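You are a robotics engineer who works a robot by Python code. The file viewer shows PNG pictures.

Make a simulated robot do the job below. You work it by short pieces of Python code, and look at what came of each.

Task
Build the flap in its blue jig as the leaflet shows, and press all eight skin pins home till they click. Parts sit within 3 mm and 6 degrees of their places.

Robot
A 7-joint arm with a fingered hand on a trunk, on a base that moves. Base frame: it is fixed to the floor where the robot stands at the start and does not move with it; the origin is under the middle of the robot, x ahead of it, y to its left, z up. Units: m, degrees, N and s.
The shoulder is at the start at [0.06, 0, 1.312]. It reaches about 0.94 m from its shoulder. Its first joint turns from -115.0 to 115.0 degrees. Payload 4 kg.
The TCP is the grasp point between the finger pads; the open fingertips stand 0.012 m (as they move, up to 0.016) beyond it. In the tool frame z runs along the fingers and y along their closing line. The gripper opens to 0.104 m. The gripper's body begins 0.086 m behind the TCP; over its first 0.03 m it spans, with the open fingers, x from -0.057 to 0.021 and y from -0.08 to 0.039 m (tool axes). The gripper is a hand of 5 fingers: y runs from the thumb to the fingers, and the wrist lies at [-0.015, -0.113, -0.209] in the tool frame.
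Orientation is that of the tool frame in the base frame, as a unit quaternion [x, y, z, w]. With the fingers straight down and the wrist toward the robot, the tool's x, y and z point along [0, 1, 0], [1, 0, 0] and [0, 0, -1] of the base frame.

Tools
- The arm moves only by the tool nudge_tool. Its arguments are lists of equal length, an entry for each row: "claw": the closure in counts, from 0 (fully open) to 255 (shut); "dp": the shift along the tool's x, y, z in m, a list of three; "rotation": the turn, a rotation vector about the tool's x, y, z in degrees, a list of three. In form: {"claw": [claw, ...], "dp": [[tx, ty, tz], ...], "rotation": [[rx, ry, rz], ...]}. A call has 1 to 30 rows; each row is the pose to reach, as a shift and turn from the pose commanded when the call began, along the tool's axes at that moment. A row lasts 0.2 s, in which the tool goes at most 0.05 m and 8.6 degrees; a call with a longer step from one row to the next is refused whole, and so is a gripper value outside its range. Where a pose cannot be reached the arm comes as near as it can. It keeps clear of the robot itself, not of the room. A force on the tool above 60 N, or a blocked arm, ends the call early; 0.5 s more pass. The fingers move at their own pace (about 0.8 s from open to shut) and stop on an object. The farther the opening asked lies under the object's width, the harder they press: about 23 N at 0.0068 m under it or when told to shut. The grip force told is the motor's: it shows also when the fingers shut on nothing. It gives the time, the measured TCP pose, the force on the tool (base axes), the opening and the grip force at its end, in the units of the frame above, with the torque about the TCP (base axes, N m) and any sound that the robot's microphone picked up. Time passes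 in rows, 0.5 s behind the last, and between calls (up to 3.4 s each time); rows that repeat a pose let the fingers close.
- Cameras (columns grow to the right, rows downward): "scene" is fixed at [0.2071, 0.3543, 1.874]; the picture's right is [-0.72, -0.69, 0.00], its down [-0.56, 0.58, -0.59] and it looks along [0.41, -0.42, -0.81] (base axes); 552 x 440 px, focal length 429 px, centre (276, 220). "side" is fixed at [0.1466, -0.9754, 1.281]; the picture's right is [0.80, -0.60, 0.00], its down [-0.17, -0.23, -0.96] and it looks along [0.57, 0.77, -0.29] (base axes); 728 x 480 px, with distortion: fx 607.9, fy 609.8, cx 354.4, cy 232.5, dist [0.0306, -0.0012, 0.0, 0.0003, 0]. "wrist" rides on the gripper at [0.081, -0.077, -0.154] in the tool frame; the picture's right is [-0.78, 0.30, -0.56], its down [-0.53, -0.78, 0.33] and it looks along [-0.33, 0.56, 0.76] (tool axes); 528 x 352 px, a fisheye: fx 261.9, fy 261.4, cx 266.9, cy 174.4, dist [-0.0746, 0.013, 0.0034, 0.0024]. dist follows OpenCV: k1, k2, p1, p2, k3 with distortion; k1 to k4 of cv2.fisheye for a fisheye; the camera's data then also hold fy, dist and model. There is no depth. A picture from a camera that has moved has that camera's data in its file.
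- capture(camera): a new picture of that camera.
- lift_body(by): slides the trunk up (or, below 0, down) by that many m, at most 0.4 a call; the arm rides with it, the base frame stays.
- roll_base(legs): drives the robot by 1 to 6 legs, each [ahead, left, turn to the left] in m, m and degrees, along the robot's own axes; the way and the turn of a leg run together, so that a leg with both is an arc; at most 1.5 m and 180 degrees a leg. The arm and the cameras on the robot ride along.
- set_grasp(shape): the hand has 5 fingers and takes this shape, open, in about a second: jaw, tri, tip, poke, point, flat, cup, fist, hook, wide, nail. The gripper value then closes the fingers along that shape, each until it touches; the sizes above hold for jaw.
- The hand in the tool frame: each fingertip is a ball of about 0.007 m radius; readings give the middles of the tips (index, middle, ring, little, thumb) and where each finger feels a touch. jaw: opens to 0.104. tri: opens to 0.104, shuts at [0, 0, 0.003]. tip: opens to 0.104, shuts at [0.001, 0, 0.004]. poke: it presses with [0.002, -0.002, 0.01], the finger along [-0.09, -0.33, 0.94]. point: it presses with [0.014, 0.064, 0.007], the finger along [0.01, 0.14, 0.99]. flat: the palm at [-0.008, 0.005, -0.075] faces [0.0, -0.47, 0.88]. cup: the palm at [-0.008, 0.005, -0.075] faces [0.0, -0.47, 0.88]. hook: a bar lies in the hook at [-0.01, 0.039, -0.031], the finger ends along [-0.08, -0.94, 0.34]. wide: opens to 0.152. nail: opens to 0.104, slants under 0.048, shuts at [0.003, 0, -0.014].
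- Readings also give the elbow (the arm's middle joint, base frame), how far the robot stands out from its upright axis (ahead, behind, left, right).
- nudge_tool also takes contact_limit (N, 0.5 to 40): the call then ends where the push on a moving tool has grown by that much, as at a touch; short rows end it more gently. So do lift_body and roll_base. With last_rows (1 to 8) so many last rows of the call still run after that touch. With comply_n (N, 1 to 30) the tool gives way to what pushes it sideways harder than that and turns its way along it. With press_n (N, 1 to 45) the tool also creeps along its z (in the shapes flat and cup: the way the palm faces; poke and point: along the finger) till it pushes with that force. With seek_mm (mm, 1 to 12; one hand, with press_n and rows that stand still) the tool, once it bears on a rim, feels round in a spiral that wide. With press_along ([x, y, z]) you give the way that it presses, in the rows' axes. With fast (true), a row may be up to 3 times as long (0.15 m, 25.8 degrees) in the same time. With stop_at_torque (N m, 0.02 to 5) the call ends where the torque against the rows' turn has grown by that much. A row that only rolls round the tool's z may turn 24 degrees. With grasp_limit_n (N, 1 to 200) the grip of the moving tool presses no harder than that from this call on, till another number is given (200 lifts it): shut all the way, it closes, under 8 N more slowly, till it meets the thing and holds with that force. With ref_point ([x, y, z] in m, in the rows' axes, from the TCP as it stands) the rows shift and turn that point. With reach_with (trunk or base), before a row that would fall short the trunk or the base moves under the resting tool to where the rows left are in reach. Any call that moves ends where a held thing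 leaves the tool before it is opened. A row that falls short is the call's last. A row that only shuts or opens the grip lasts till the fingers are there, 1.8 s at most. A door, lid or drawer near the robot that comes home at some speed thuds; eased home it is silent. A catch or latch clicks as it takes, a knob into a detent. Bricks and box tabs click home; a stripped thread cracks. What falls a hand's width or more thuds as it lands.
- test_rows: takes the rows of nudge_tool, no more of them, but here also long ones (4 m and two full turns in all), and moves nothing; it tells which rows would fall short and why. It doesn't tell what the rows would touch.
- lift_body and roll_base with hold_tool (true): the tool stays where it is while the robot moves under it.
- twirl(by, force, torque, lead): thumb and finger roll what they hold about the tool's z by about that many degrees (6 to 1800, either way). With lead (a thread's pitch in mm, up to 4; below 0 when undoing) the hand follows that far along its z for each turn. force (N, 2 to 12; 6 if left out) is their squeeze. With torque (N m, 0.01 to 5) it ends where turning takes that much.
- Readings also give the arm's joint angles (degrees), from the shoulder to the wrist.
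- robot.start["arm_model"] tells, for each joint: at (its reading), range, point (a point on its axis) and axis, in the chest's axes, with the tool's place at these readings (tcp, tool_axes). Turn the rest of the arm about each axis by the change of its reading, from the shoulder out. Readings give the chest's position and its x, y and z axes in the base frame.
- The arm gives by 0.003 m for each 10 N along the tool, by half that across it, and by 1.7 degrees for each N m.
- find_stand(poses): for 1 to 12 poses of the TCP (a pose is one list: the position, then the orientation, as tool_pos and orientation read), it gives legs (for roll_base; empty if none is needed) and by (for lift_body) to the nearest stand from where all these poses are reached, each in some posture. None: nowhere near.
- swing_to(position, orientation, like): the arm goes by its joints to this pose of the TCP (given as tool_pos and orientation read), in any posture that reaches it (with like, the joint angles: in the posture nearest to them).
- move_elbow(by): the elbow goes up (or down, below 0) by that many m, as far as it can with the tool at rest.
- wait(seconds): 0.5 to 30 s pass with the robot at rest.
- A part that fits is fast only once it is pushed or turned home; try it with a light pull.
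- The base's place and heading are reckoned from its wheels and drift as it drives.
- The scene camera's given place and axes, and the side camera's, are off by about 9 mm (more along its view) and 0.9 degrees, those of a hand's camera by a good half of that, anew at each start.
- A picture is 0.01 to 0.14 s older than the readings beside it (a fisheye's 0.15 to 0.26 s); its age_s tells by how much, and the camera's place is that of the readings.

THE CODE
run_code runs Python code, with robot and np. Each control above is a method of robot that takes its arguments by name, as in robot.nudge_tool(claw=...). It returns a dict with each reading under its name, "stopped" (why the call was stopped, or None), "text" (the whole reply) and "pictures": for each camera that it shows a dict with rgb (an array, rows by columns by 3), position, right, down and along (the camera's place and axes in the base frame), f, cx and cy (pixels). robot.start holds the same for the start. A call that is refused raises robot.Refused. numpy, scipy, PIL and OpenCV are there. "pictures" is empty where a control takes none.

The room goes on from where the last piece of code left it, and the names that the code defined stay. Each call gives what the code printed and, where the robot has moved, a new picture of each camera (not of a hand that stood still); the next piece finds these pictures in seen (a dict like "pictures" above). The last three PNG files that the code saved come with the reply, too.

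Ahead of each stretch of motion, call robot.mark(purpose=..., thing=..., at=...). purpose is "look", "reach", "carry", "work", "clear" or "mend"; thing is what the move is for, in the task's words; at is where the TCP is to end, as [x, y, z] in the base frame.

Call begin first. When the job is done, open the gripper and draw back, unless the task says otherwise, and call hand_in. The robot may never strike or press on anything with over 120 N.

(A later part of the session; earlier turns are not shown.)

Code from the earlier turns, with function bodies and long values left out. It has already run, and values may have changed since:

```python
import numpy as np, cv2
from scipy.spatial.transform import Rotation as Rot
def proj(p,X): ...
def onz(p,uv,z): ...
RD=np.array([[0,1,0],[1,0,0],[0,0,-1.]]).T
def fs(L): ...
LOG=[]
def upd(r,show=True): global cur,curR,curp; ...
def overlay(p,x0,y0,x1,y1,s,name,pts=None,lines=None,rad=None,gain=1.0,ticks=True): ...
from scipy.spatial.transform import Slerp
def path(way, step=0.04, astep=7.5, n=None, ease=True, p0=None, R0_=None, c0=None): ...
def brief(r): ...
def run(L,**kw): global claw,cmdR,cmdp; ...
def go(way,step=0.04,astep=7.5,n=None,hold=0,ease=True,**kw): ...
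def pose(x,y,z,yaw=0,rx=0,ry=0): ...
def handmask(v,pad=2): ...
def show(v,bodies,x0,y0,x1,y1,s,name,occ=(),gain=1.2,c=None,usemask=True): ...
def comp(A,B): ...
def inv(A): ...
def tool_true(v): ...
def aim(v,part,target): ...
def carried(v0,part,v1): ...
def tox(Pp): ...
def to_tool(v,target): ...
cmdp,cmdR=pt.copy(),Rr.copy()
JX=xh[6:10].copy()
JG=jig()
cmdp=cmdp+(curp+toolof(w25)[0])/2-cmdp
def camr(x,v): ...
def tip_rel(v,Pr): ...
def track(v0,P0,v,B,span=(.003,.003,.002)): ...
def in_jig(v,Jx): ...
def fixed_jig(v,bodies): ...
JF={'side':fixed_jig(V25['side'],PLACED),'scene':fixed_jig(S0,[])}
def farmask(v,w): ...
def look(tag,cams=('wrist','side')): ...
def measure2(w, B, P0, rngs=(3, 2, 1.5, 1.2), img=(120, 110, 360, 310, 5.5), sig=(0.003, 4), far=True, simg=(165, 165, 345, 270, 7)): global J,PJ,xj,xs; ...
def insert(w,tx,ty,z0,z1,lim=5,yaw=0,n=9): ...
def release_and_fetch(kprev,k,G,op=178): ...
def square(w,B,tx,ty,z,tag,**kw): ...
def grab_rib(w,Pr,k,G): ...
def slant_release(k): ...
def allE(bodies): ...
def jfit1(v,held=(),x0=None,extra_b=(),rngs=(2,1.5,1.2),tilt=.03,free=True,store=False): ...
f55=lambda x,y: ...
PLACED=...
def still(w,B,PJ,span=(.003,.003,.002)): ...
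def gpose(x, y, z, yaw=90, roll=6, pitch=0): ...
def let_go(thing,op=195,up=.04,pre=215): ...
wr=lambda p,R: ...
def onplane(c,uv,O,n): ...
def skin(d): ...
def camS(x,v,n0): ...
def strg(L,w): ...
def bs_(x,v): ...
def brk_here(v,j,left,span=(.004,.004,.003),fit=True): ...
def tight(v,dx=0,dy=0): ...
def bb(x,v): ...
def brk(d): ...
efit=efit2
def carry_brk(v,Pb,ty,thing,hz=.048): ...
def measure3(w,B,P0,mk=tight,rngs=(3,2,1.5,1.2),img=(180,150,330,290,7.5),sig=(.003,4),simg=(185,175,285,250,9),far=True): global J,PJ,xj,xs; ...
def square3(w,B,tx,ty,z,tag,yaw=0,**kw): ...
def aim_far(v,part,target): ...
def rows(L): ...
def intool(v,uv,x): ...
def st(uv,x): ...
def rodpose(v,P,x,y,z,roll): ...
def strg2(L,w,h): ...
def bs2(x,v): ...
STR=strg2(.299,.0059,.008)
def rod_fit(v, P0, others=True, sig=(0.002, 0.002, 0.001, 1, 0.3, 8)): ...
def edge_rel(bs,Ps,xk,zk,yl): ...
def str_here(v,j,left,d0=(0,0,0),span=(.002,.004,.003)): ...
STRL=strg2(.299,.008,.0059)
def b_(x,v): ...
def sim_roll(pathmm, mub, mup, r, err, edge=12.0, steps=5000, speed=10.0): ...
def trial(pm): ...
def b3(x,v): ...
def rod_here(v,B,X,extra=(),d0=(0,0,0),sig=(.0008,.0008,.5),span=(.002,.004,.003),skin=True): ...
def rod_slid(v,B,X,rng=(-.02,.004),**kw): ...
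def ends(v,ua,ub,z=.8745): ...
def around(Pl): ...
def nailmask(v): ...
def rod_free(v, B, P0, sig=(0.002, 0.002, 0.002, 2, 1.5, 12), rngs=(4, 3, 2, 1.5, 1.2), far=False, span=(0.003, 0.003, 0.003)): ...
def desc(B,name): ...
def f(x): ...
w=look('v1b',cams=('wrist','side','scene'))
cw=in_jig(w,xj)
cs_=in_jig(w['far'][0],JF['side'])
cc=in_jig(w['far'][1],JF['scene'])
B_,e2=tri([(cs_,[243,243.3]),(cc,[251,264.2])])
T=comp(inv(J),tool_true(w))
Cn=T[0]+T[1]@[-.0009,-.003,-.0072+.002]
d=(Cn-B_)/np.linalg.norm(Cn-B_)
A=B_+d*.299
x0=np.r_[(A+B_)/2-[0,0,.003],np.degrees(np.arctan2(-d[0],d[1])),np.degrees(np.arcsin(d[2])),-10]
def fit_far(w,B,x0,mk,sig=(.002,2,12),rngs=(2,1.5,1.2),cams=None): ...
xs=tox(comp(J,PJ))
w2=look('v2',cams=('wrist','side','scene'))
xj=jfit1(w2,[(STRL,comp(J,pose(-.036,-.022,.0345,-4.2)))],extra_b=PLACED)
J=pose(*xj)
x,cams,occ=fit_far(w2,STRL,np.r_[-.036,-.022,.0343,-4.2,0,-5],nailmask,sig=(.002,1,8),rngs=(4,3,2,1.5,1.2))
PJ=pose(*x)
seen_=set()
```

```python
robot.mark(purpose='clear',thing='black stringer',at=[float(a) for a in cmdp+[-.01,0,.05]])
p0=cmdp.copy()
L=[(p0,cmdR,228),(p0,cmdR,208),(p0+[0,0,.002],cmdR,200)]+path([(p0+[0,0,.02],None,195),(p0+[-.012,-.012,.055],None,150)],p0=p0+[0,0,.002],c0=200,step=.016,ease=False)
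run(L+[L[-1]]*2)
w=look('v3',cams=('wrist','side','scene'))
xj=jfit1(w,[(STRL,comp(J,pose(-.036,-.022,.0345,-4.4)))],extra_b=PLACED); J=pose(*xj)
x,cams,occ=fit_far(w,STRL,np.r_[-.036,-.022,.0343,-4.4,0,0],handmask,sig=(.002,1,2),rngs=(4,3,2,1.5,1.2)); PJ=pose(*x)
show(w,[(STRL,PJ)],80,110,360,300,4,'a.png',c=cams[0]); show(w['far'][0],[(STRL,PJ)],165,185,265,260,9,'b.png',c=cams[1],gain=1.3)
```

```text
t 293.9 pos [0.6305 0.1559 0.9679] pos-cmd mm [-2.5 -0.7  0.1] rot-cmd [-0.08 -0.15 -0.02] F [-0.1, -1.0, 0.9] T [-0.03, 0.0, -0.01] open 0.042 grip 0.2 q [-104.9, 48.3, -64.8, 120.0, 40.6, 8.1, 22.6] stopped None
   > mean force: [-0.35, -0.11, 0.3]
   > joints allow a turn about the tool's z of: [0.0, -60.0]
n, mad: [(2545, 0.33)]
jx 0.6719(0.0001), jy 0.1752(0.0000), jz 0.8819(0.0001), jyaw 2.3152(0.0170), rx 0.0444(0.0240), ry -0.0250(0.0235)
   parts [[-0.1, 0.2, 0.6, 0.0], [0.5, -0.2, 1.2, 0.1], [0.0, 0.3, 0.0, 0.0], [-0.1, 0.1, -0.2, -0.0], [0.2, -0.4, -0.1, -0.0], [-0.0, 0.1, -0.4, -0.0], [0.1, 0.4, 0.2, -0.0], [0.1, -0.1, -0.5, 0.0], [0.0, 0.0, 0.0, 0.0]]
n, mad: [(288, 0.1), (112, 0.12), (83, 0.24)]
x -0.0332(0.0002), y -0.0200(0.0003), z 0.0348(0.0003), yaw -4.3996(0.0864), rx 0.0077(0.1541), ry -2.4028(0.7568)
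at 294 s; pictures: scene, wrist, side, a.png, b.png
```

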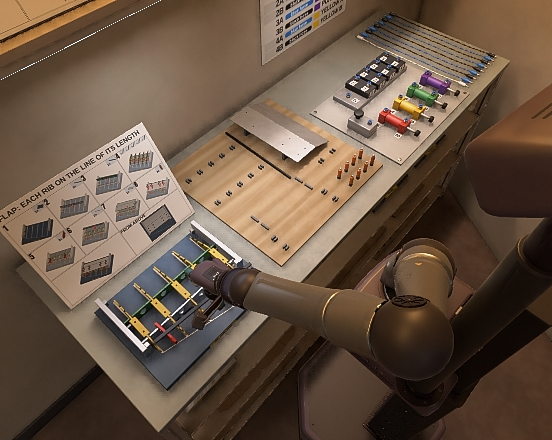

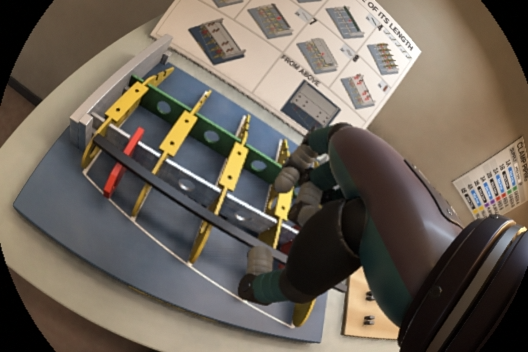

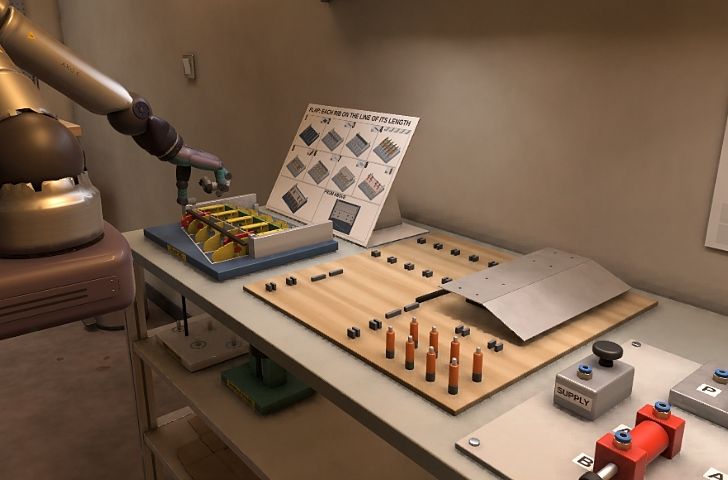

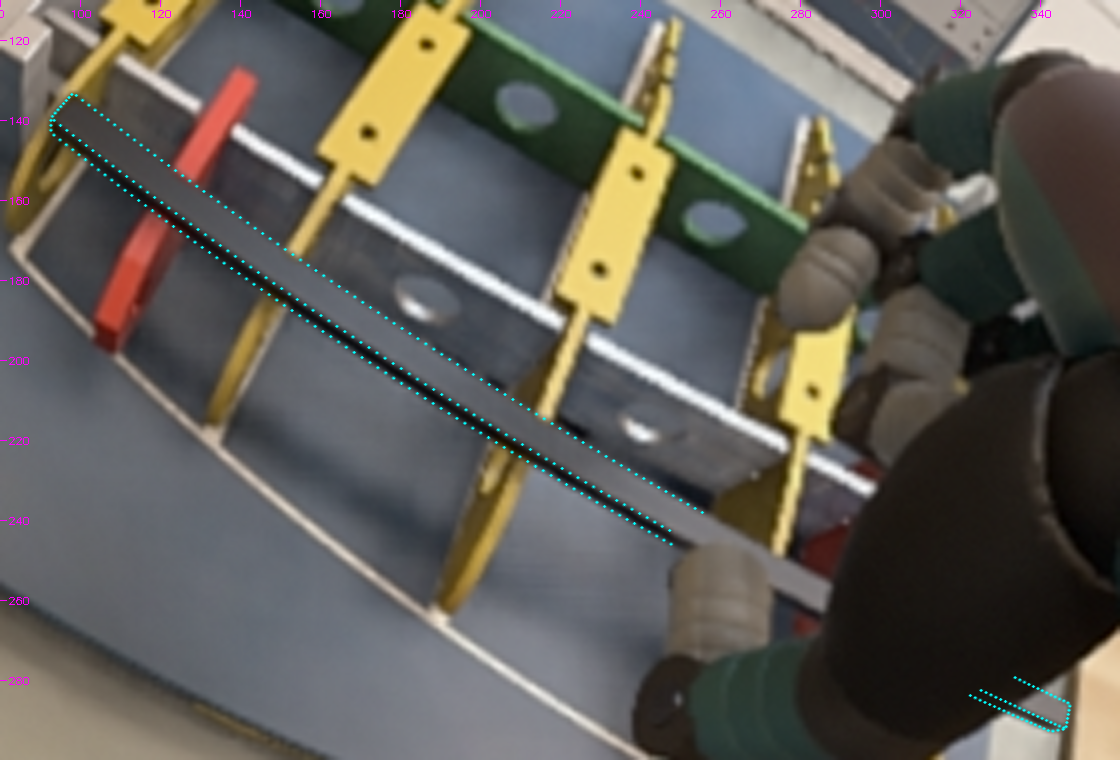

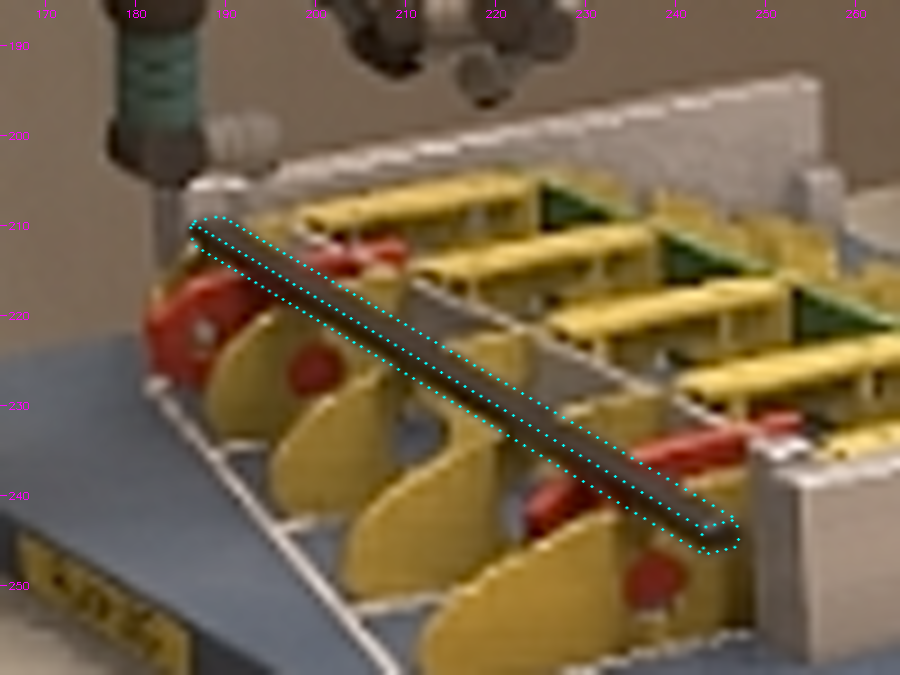

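```python
ROD=PJ; Jw=pose(*JX)
def tq(Pp): return [float(a) for a in np.r_[Pp[0],Rot.from_matrix(Pp[1]).as_quat()]]
G1=comp(Jw,comp(ROD,gpose(-.003,-.027,.006,0,65)))
G0=comp(Jw,comp(ROD,gpose(-.03,-.027,.025,0,65)))
G2=comp(Jw,gpose(.1216,-.027,.016,0,6))
print(G1[0],G1[0]+G1[1]@[-.015,-.113,-.209])
print(robot.find_stand(poses=[tq(G0),tq(G1),tq(G2)]))
K=[(G0[0]+[0,0,.03],Slerp([0,1],Rot.from_matrix([cmdR,G0[1]]))(.5).as_matrix(),190),(G0[0],G0[1],190),(G1[0],G1[1],190)]
print(robot.test_rows(**rows(K))['text'])
```

```text
[0.6374 0.1289 0.9222] [0.4007 0.1222 0.8982]
{'stopped': None, 'text': 'legs: []\nby: 0.0', 'legs': [], 'by': 0.0, 'pictures': {}}
would fall short: row 2, 3 (row 2: joint 6, 7 at its end (1 is at the shoulder); short by 0.012 m and 11.0 degrees; another posture of the arm reaches the last pose; with reach_with the robot looks for a place from which the rows are in reach)
fingertips at the last pose, as now bent (base frame): [[0.635, 0.131, 0.954], [0.592, 0.124, 0.937], [0.582, 0.107, 0.937], [0.575, 0.097, 0.938], [0.612, 0.132, 0.901]]
at 294 s; pictures: scene, wrist, side
```

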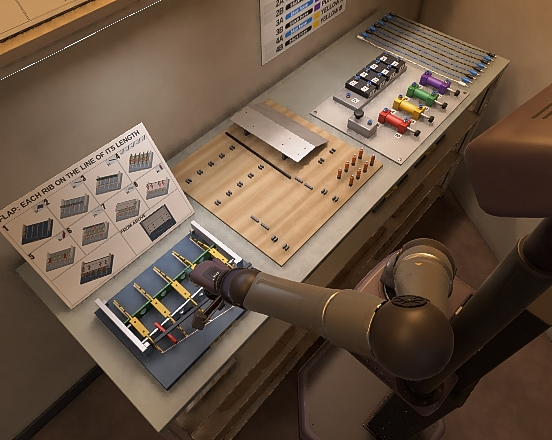

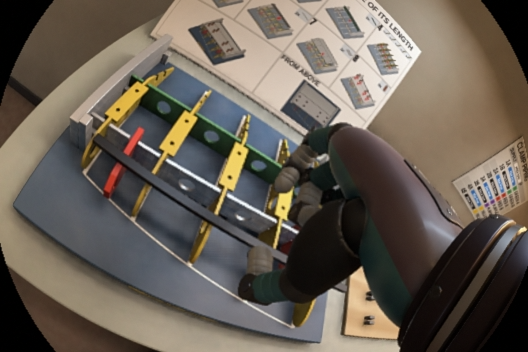

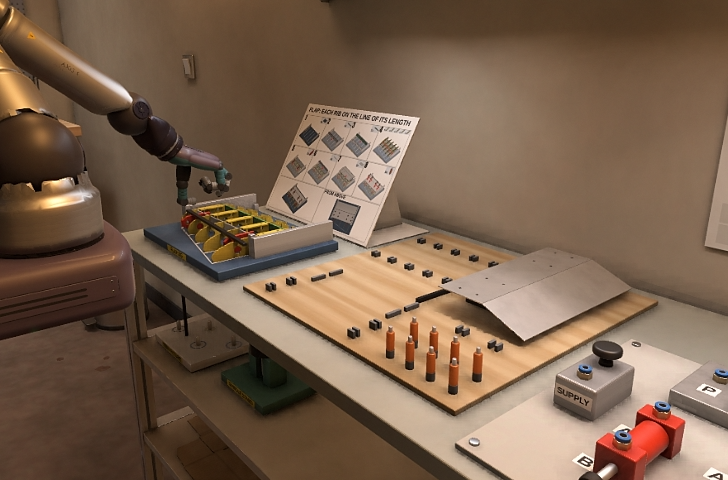

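```python
AM=robot.start['arm_model']; AQ=np.array(AM['at']); AP=np.array(AM['point']); AA=np.array(AM['axis']); AA/=np.linalg.norm(AA,axis=1)[:,None]; AR=np.array(AM['range'])
def fk(q):
    R=np.eye(3); t=np.zeros(3); P=[]; A=[]
    for i in range(7):
        P.append(R@AP[i]+t); A.append(R@AA[i])
        Ri=Rot.from_rotvec(AA[i]*np.radians(q[i]-AQ[i])).as_matrix(); t=t+R@(AP[i]-Ri@AP[i]); R=R@Ri
    return R@np.array(AM['tcp'])+t,R@np.array(AM['tool_axes']).T,np.array(P),np.array(A)
def chest(): return (np.array(cur['chest position']),np.array(cur['chest axes']).T)
p,R,P,A=fk(cur['joint angles']); print(comp(chest(),(p,R))[0]-curp,np.round(Rot.from_matrix(curR.T@chest()[1]@R).as_rotvec()*57.3,2))
def ikstep(q,Tg,it=8):
    q=np.array(q,float)
    for k in range(it):
        p,R,P,A=fk(q); e=np.r_[Tg[0]-p,Rot.from_matrix(Tg[1]@R.T).as_rotvec()*.2]
        Jm=np.vstack([np.cross(A,p-P).T,A.T*.2]); dq=Jm.T@np.linalg.solve(Jm@Jm.T+1e-5*np.eye(6),e)
        q=np.clip(q+np.degrees(dq),AR[:,0],AR[:,1])
    return q,np.linalg.norm(e)
def iks(Tg,C,n=40,seed=0):
    rng=np.random.default_rng(seed); out=[]; T=comp(inv(C),Tg)
    for k in range(n):
        q,e=ikstep(rng.uniform(AR[:,0]*.7,AR[:,1]*.7),T,40)
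        if e<1e-3: out.append((np.min(np.minimum(q-AR[:,0],AR[:,1]-q)),q,C[0]+C[1]@fk(q)[2][3]))
    return sorted(out,key=lambda a:-a[0])
def follow(q,C0,C1,T0,T1,n=12):
    sl=Slerp([0,1],Rot.from_matrix([T0[1],T1[1]])); sc_=Slerp([0,1],Rot.from_matrix([C0[1],C1[1]])); Q=[]
    for u in np.linspace(0,1,n+1)[1:]:
        C=(C0[0]*(1-u)+C1[0]*u,sc_(u).as_matrix()); q,e=ikstep(q,comp(inv(C),(T0[0]*(1-u)+T1[0]*u,sl(u).as_matrix()))); Q.append(np.r_[q,e*1e3])
    return q,np.array(Q)
C0=chest(); T0=(curp,curR)
for bx,by in [(.22,-.145),(.1,-.145),(.02,-.145),(.02,-.05),(.0,.05),(.05,.1)]:
    C1=(np.array([bx,by,1.14]),np.eye(3))
    q,Q=follow(cur['joint angles'],C0,C1,T0,T0); q1,Q1=follow(q,C1,C1,T0,G0,20); q2,Q2=follow(q1,C1,C1,G0,G2,20)
    print((bx,by),np.round(Q[-1]),np.round(Q1[-1]),np.round(Q2[-1]))
```

```text
[0.0012 0.0016 0.0005] [ 0.09 -0.11  0.04]
(0.22, -0.145) [-105.   48.  -65.  120.   41.    8.   22.    0.] [-112.   88.  -42.  119.  -73.   56.  172.   83.] [-46.  49. -14.  94. -83.  15. 116.   0.]
(0.1, -0.145) [-79.  49. -52. 104.  38.   8.  14.   0.] [-103.   97.  -54.  109.   95.  -47.   14.    0.] [-48.  65. -34.  69.  20.  14.  22.   0.]
(0.02, -0.145) [-66.  53. -47.  90.  37.  12.  12.   0.] [-86.  93. -53.  99.  82. -53.  15.   0.] [-40.  77. -42.  45.  32.  27.  16.   0.]
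(0.02, -0.05) [-48.  42. -32. 100.  28.   1.   4.   0.] [-58.  76. -28. 109.  53. -84.  19.   0.] [-29.  68. -24.  58.  19.  16.   9.   0.]
(0.0, 0.05) [-21.  37. -13. 103.  10.  -3.   4.   0.] [ -26.   70.  -13.  112.   26. -101.   12.    0.] [-12.  65.  -8.  59.   4.  14.   5.   0.]
(0.05, 0.1) [-11.  30.  -8. 114.  -5.  -9.  12.   0.] [ -17.   71.  -10.  121.   19. -113.   13.    0.] [ -3.  57.   1.  75. -13.   5.  13.   0.]
at 294 s; pictures: none, as the robot has not moved
```

```python
robot.mark(purpose='reach',thing='black stringer',at=[float(a) for a in G1[0]])
r=robot.roll_base(legs=[[-.2,.095,0]],hold_tool=True); upd(r,False); brief(r); print(r['robot x, y, heading'])
r=robot.set_grasp(shape='tri'); upd(r,False); claw=0; cmdp=curp.copy(); cmdR=curR.copy(); brief(r)
G0=comp(Jw,comp(ROD,gpose(-.034,-.024,.03,0,65)))
sl=Slerp([0,1],Rot.from_matrix([cmdR,G0[1]]))
L=path([((cmdp+G0[0])/2+[-.004,0,.008],sl(.5).as_matrix(),190),(G0[0],G0[1],212)],astep=6.5)
run(L+[L[-1]]*3)
w=look('v4',cams=('wrist','side','scene'))
overlay(w['far'][0],60,150,280,290,5,'a.png',gain=1.3)
```

```text
t 298.9 pos [0.6382 0.1557 0.9689] pos-cmd mm [ 5.2 -0.9  1.1] rot-cmd [-0.22  0.01 -0.35] F [0.0, 0.6, -0.5] T [0.0, -0.04, -0.01] open 0.042 grip 0.0 q [-48.6, 42.0, -32.4, 100.0, 27.2, 1.8, 4.8] stopped None
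[0.0234, -0.0495, -0.3]
t 299.8 pos [0.6382 0.1557 0.9689] pos-cmd mm [0. 0. 0.] rot-cmd [0. 0. 0.] F [0.9, -0.3, 0.3] T [-0.01, 0.01, 0.04] open 0.0966 grip 0.0 q [-48.6, 42.0, -32.4, 100.0, 27.2, 1.8, 4.8] stopped None
t 303.6 pos [0.6043 0.1339 0.9435] pos-cmd mm [-1.3  0.9 -1.4] rot-cmd [ 0.17  0.02 -0.01] F [-0.6, -0.3, 0.6] T [-0.01, -0.01, -0.02] open 0.0188 grip 0.0 q [-60.7, 75.3, -28.8, 110.6, 55.2, -83.8, 19.3] stopped None
   > mean force: [-0.11, 0.12, 0.05]
   > joints allow a turn about the tool's z of: [360.0, -150.0]
at 304 s; pictures: scene, wrist, side, a.png
```

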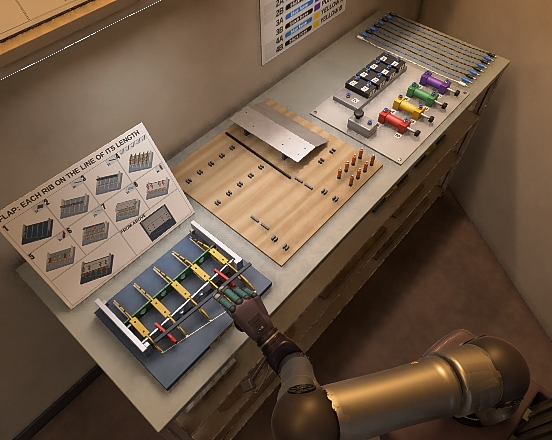

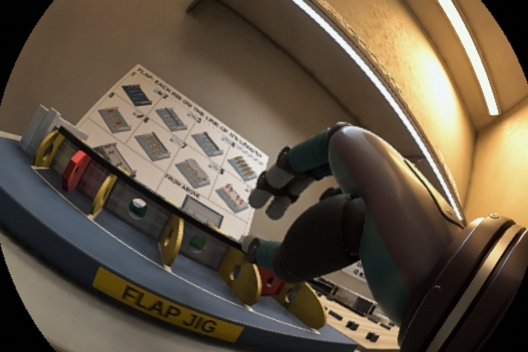

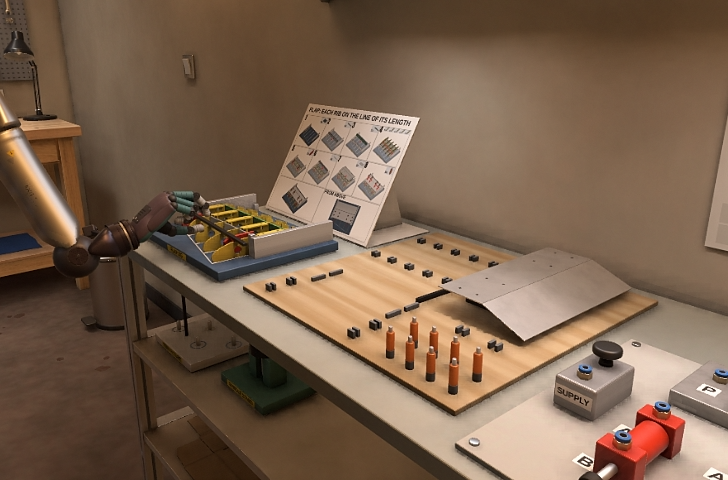

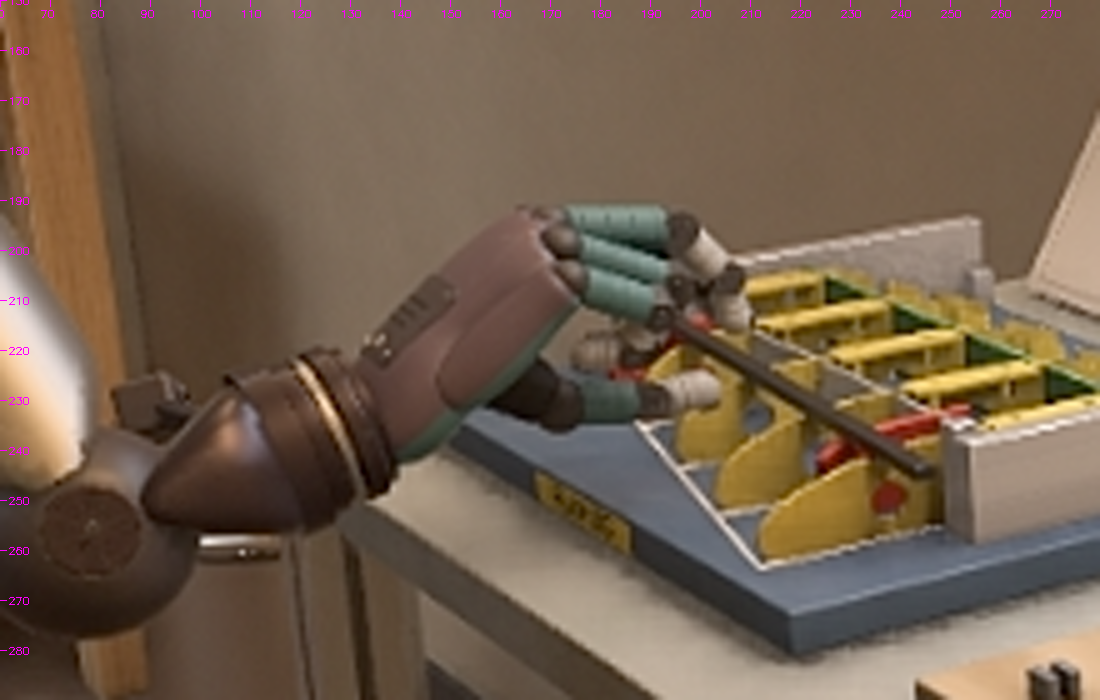

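```python
xj=jfit1(w,[(STRL,comp(Jw,ROD))],extra_b=PLACED,rngs=(4,3,2,1.5,1.2)); J=pose(*xj)
cs_=in_jig(w['far'][0],JF['side']); cw=in_jig(w,xj); T=comp(inv(J),tool_true(w)); print('tool in jig',T[0])
for nm,uv,xx in [('thumbtip',(200.5,227.3),0),('IP low',(190,233.5),0),('MCP low',(171,236.3),0),('thenar',(160,234),-.005),('heel',(142,242),-.015),('flange',(136,248.5),-.015),('cuff',(121,257),-.015),('ball low',(78,277.5),-.015),('idx',(206.5,212.5),-.009),('little',(178,224),-.036)]:
    X=onplane(cs_,uv,T[0]+T[1][:,0]*xx,T[1][:,0]); print(nm,'jig',np.round(X*1e3,1),'tool',np.round((X-T[0])@T[1]*1e3,1))
print('table edge',onz(cs_,[[133,254],[200,290]],-.016)); print('plate front',onz(cs_,[[218,272],[152,236]],0))
print(w['tips'],(T[0]+w['tips']@T[1].T))
show(w,[(STRL,ROD),(JG,pose(0,0,0))]+PLACED,20,90,340,340,3.6,'a.png',c=cw,gain=1.6)
```

```text
n, mad: [(1106, 0.39)]
jx 0.6711(0.0001), jy 0.1790(0.0001), jz 0.8807(0.0001), jyaw 2.3572(0.0278), rx 0.0142(0.0190), ry -0.0792(0.0254)
   parts [[0.1, 0.1, 0.1, 0.2], [0.0, -0.1, 0.1, 0.1], [-0.0, 0.1, -1.4, 0.0], [0.3, 0.4, -1.7, -0.1], [-0.1, 0.3, -1.7, 0.0], [0.2, 0.2, -1.1, -0.1], [0.1, 0.3, -1.3, -0.0], [0.1, -0.2, 0.7, 0.0], [0.0, 0.0, 0.0, 0.0]]
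tool in jig [-0.0683 -0.0425  0.0625]
thumbtip jig [-72.9 -42.1  47.7] tool [ -0.  -15.5   1.4]
IP low jig [-95.2 -40.4  38.8] tool [ -0.  -32.3 -15.8]
MCP low jig [-133.1  -37.4   39.9] tool [ -0.  -45.9 -51.3]
thenar jig [-155.4  -40.7   49.9] tool [ -5.  -45.2 -75.5]
heel jig [-193.6  -47.7   43.6] tool [ -15.   -65.4 -107.7]
flange jig [-205.7  -46.8   33.2] tool [ -15.   -79.7 -114.8]
cuff jig [-233.8  -44.5   22.2] tool [ -15.  -100.7 -136.6]
ball low jig [-310.   -38.5   -0.7] tool [ -15.  -151.3 -198.3]
idx jig [-62.3 -52.1  78.5] tool [-9.  17.3  0.1]
little jig [-131.7  -73.7   72.8] tool [-36.  -13.9 -60.1]
table edge [[-0.174   0.0697 -0.016 ]
 [-0.1536 -0.197  -0.016 ]]
plate front [[-0.1067 -0.1757  0.    ]
 [-0.1148  0.1142  0.    ]]
[[ 0.0094  0.0166  0.0048]
 [-0.0096  0.0157  0.0033]
 [-0.0242 -0.0072 -0.0551]
 [-0.0371 -0.0081 -0.061 ]
 [ 0.     -0.0171  0.003 ]] [[-0.0568 -0.034   0.076 ]
 [-0.06   -0.0528  0.0757]
 [-0.1236 -0.0625  0.077 ]
 [-0.1304 -0.0749  0.0785]
 [-0.0721 -0.0422  0.0456]]
at 304 s; pictures: a.png
```

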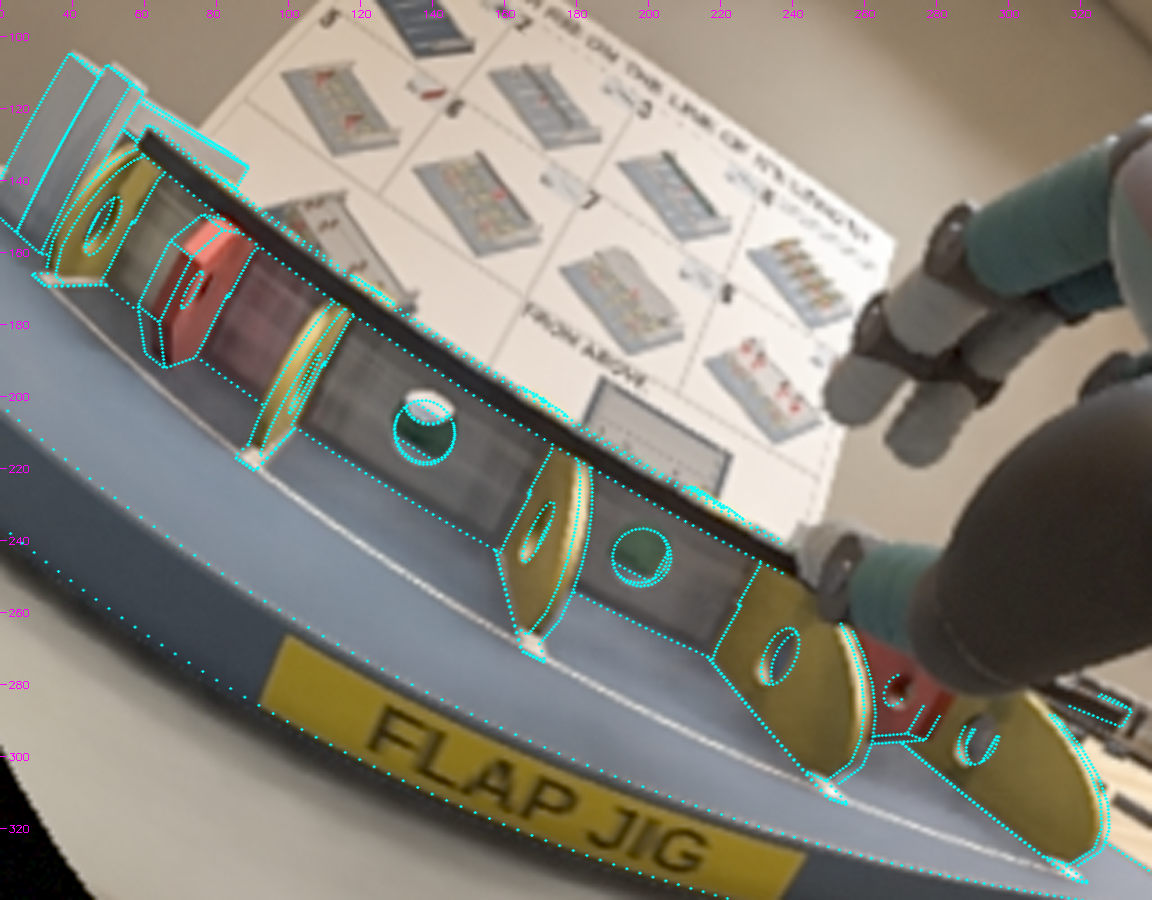

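```python
PC=np.array([0,-.0005,.003])
def pinch_pose(Pr,x,y,z,yaw,roll,pitch=0,pc=PC):
    g=gpose(x,y,z,yaw,roll,pitch); return comp(Pr,(g[0]-g[1]@pc,g[1]))
RODf=pose(*np.r_[tox(ROD)[:5],0])
Ga=comp(J,pinch_pose(RODf,-.019,-.0245,.0085,0,71)); Gb=comp(J,pinch_pose(RODf,.0014,-.0245,.0043,0,72))
pa,Ra=to_tool(w,Ga); pb,Rb=to_tool(w,Gb)
r=go([(pa,Ra,214),(pb,Rb,216)],step=.007,astep=2.5,hold=3,contact_limit=4)
w=look('v5',cams=('wrist','side','scene'))
xj=jfit1(w,[(STRL,comp(J,ROD))],extra_b=PLACED,rngs=(4,3,2,1.5,1.2)); J=pose(*xj)
x,cams,occ=fit_far(w,STRL,tox(ROD),handmask,sig=(.0005,.3,2),rngs=(2,1.5,1.2)); Q=tip_rel(w,comp(J,pose(*np.r_[x[:5],0]))); print('pinch centre',((Q[0]+Q[1])/4+Q[2]/2)*1e3)
show(w,[(STRL,pose(*x))],170,150,340,300,6,'a.png',c=cams[0],gain=1.7); overlay(w['far'][0],120,180,270,280,7,'b.png',gain=1.3)
```

```text
t 306.3 pos [0.6393 0.1349 0.9222] pos-cmd mm [ 1.8  2.4 -0.7] rot-cmd [-0.21 -0.12  0.02] F [0.1, -0.7, -1.5] T [-0.02, -0.01, 0.0] open 0.0165 grip 0.0 q [-57.5, 82.6, -30.1, 101.1, 56.6, -85.7, 18.7] stopped None
   > mean force: [-0.16, -0.1, 0.03]
   > joints allow a turn about the tool's z of: [190.0, -130.0]
n, mad: [(1180, 0.33)]
jx 0.6718(0.0001), jy 0.1786(0.0001), jz 0.8802(0.0000), jyaw 2.3483(0.0274), rx 0.0364(0.0164), ry -0.0549(0.0256)
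   parts [[-0.3, 0.1, -0.9, 0.3], [-0.0, -0.1, -0.1, 0.0], [-0.0, 0.1, -1.2, 0.0], [0.1, 0.1, -0.1, -0.0], [-0.2, 0.4, -1.5, 0.0], [0.2, 0.1, -0.7, -0.1], [0.2, 0.3, -1.4, -0.1], [0.0, -0.2, 0.2, -0.0], [-0.0, -0.0, 0.1, -0.0]]
n, mad: [(283, 0.13), (51, 0.15), (159, 0.26)]
x -0.0322(0.0001), y -0.0202(0.0003), z 0.0342(0.0000), yaw -4.3706(0.0810), rx 0.0113(0.0254), ry -5.7527(0.4399)
tips in part frame mm [[5.9, -14.6, 19.0], [6.5, -32.0, 20.0], [-3.4, -24.0, -9.8]]
pinch centre [  1.3732 -23.6389   4.8608]
at 306 s; pictures: scene, wrist, side, a.png, b.png
```

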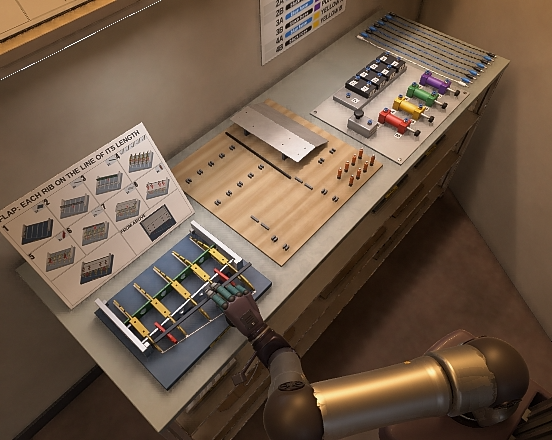

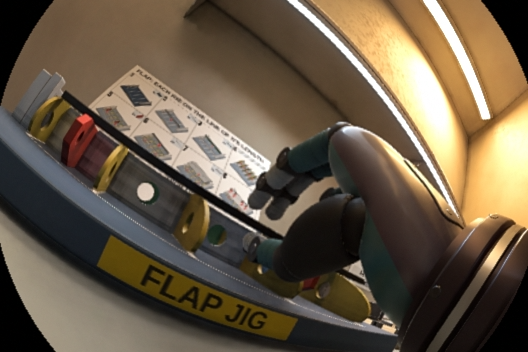

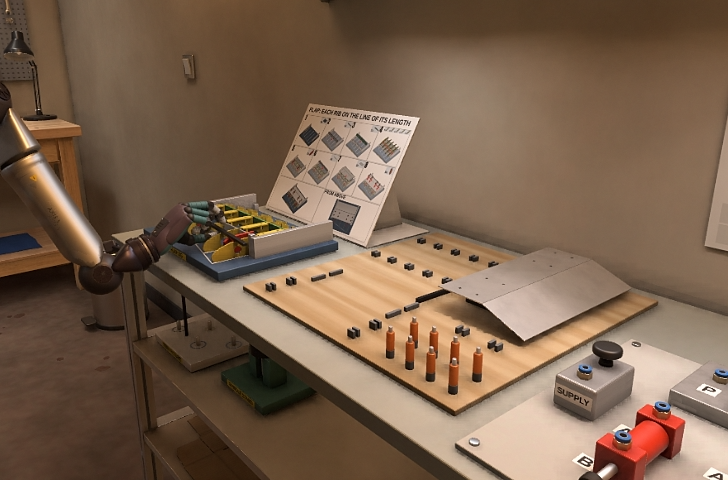

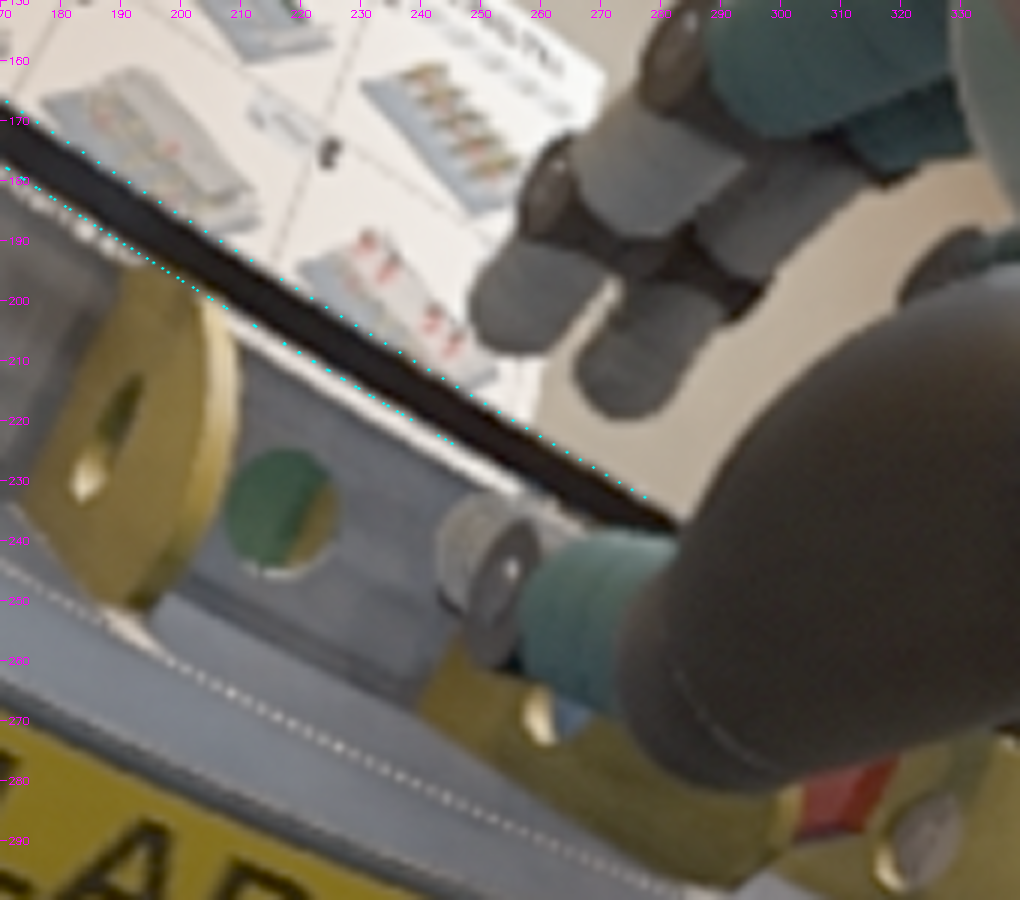

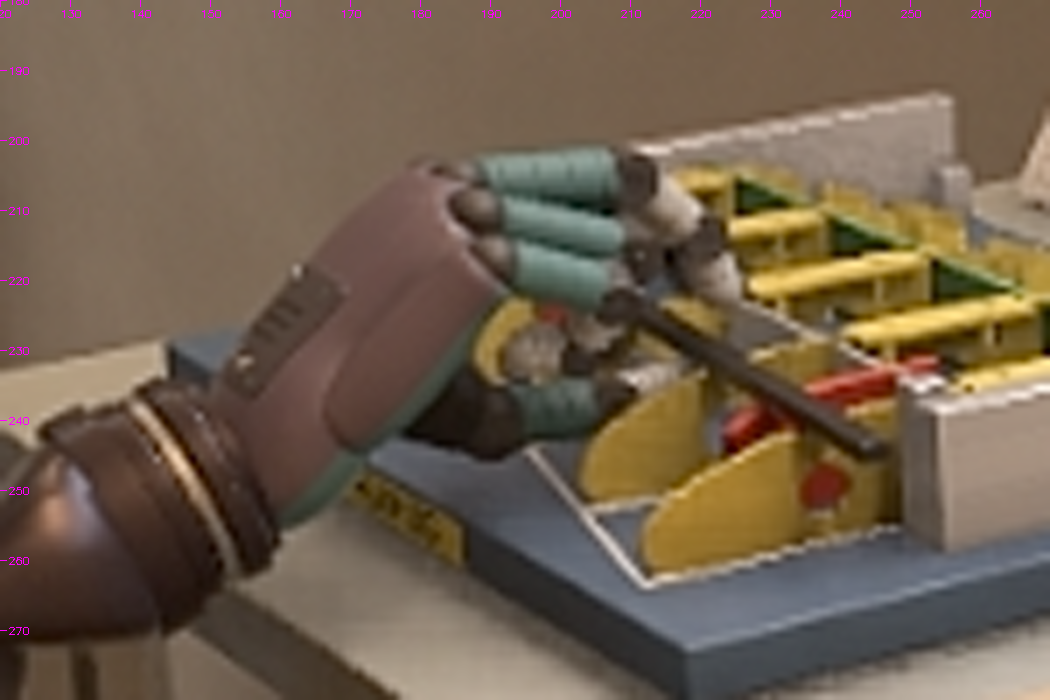

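```python
w5=w; R5=comp(J,pose(*np.r_[x[:5],0]))
run([(cmdp,cmdR,c) for c in (226,234,241,248,255,255,255)],grasp_limit_n=10)
w=look('v6',cams=('wrist','side','scene')); print(w['tips'])
xj=jfit1(w,[(STRL,comp(J,ROD))],extra_b=PLACED,rngs=(3,2,1.5,1.2)); J=pose(*xj)
x0=tox(comp(RODf,pose(.0003,0,.0015,0,0,20))); x,cams,occ=fit_far(w,STRL,x0,handmask,sig=(.0015,1,10),rngs=(3,2,1.5,1.2)); Q=tip_rel(w,comp(J,pose(*x)))
show(w,[(STRL,pose(*x))],30,70,330,290,3.8,'a.png',c=cams[0],gain=1.7); show(w['far'][0],[(STRL,pose(*x))],170,190,270,260,10,'b.png',c=cams[1],gain=1.3)
```

```text
t 308.3 pos [0.6393 0.1349 0.9221] pos-cmd mm [ 1.8  2.4 -0.8] rot-cmd [-0.21 -0.12  0.02] F [-0.7, 1.0, -0.6] T [0.01, 0.01, 0.01] open 0.0088 grip 9.8 q [-57.5, 82.6, -30.1, 101.1, 56.5, -85.8, 18.7] stopped None
   > mean force: [-0.01, -0.02, -0.17]
   > touch: [[0.0081, 0.0045, 0.0019], [-0.0088, 0.0037, 0.003], -, -, [-0.0003, -0.0025, 0.0019]]
   > joints allow a turn about the tool's z of: [190.0, -130.0]
[[ 0.0078  0.009   0.0029]
 [-0.009   0.0083  0.0022]
 [-0.0248 -0.0048 -0.0652]
 [-0.0368 -0.0068 -0.0705]
 [ 0.001  -0.0084  0.0017]]
n, mad: [(1159, 0.34)]
jx 0.6716(0.0001), jy 0.1783(0.0001), jz 0.8803(0.0000), jyaw 2.3536(0.0275), rx 0.0287(0.0164), ry -0.0592(0.0258)
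   parts [[-0.3, 0.0, -1.1, 0.3], [-0.0, -0.1, -0.1, 0.0], [-0.0, 0.1, -1.3, 0.0], [0.1, 0.2, -0.4, 0.0], [-0.2, 0.3, -1.3, 0.0], [0.2, 0.1, -0.6, -0.1], [0.2, 0.3, -1.1, -0.0], [0.0, -0.2, 0.2, -0.0], [-0.0, -0.0, 0.1, -0.0]]
n, mad: [(241, 0.17), (41, 0.29), (159, 0.24)]
x -0.0319(0.0002), y -0.0203(0.0003), z 0.0371(0.0001), yaw -5.2579(0.0919), rx -0.1966(0.0391), ry 28.8957(0.6701)
tips in part frame mm [[-2.1, -15.0, 11.5], [-2.4, -31.8, 10.9], [0.1, -22.0, -5.7]]
at 308 s; pictures: scene, wrist, side, a.png, b.png
```

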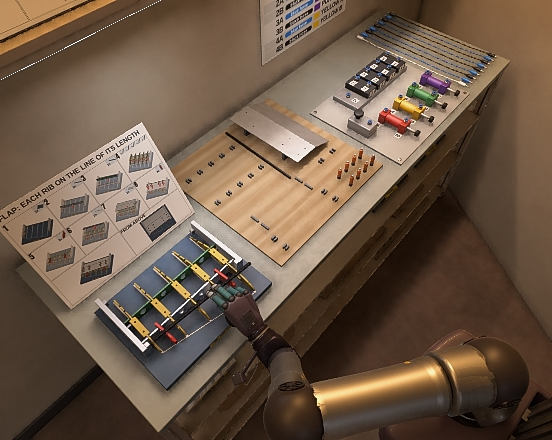

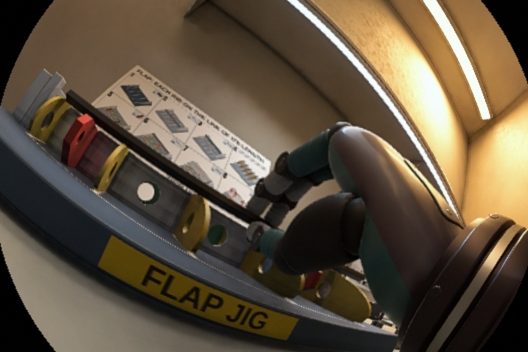

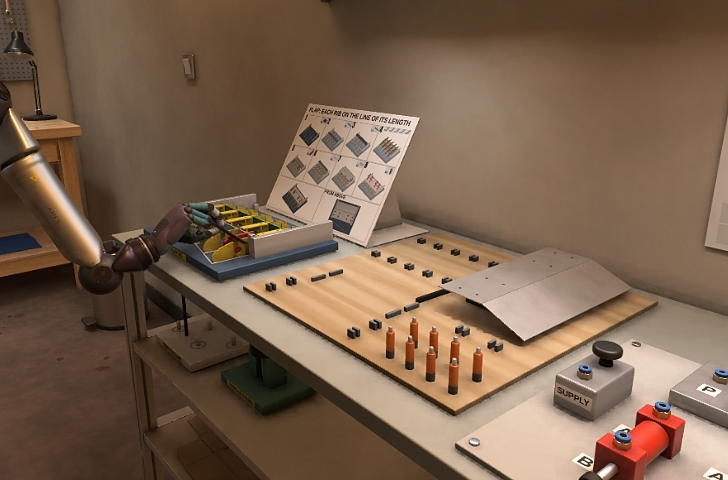

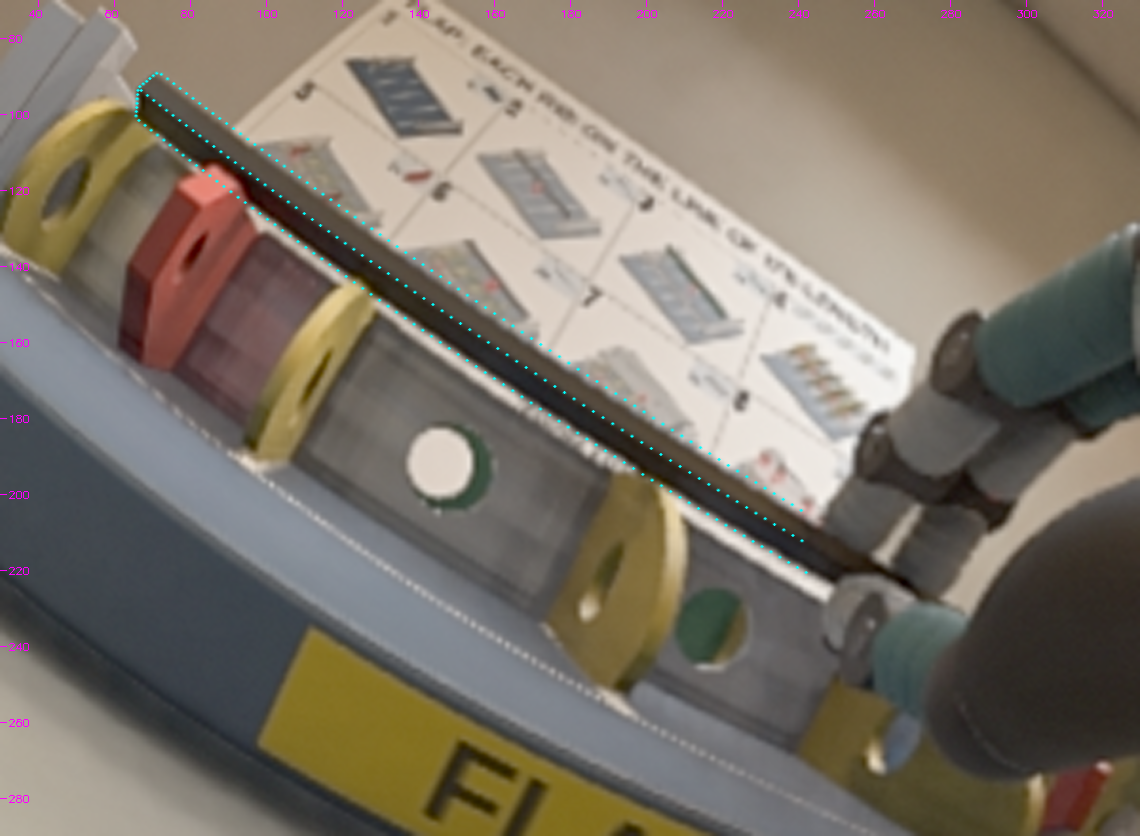

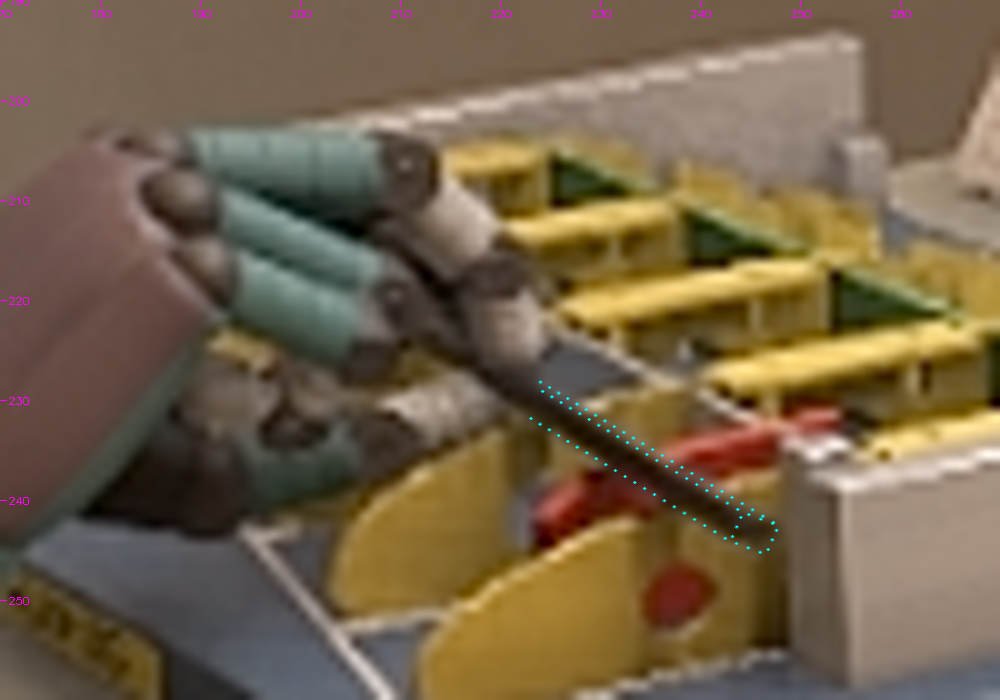

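```python
x[5]=24; Pu=comp(J,comp(pose(*x),pose(.004,0,.00295,0,0,-90))); w6=w
print(np.round(tox(comp(inv(J),Pu)),4))
robot.mark(purpose='carry',thing='black stringer',at=[float(a) for a in comp(J,pose(.1216,-.023,.016))[0]])
pe,Re=aim(w,Pu,comp(J,pose(.1216,0,.05)))
print(pe,np.round(Rot.from_matrix(Re@RD.T).as_euler('ZYX',degrees=True),1))
sl=Slerp([0,1],Rot.from_matrix([cmdR,Re]))
way=[(cmdp+[-.002,0,.016],sl(.03).as_matrix()),(cmdp+[.03,.006,.045],sl(.35).as_matrix()),(pe+[-.03,0,.016],sl(.88).as_matrix()),(pe,Re)]
go(way,step=.018,astep=5,hold=3,grasp_limit_n=12)
w=look('v7',cams=('wrist','side','scene'))
x=measure3(w,STR,carried(w6,Pu,w),img=(50,60,330,280,4),simg=(220,180,330,260,9))
```

```text
[ -0.027   -0.0208   0.0382  -4.7746  -0.4415 -65.9992]
[0.7933 0.159  0.9393] [ 2.6 -6.1  0.9]
t 312.4 pos [0.7917 0.161  0.9386] pos-cmd mm [-1.6  2.  -0.7] rot-cmd [ 0.31 -0.12 -0.09] F [1.0, 0.2, -0.8] T [-0.03, -0.03, 0.02] open 0.0076 grip 12.0 q [-29.6, 61.1, -22.6, 62.6, 17.0, 17.2, 9.0] stopped None
   > mean force: [0.24, -0.07, -0.69]
   > touch: [[0.0079, 0.0041, 0.0026], [-0.0088, 0.0037, 0.002], -, -, [-0.0002, -0.0022, 0.0015]]
   > joints allow a turn about the tool's z of: [70.0, -80.0]
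n, mad: [(2859, 0.25)]
jx 0.6735(0.0001), jy 0.1787(0.0000), jz 0.8813(0.0001), jyaw 2.3533(0.0136), rx 0.0546(0.0224), ry -0.0340(0.0264)
   parts [[-0.4, 0.3, -1.4, 0.0], [0.1, -0.3, -0.4, 0.0], [-0.2, 0.1, 0.1, 0.0], [-0.0, 0.6, 1.3, -0.1], [0.0, 0.3, 0.4, 0.0], [0.0, -0.2, -0.9, 0.1], [-0.0, 0.7, 1.2, -0.0], [-0.1, -0.0, -0.2, 0.0], [0.0, 0.0, 0.0, 0.0]]
n, mad: [(299, 0.15), (75, 0.28), (63, 0.21)]
x 0.1180(0.0002), y 0.0001(0.0005), z 0.0479(0.0003), yaw -1.5956(0.1079), rx -2.1505(0.1611), ry 1.1285(0.5690)
JIG mm [118.04   0.08  47.89] yaw rx ry [-1.6  -2.15  1.13]
tips in part frame mm [[8.4, -15.4, 6.7], [8.2, -32.2, 6.4], [-8.1, -23.0, 4.5]]
at 312 s; pictures: scene, wrist, side, a.png, b.png
```

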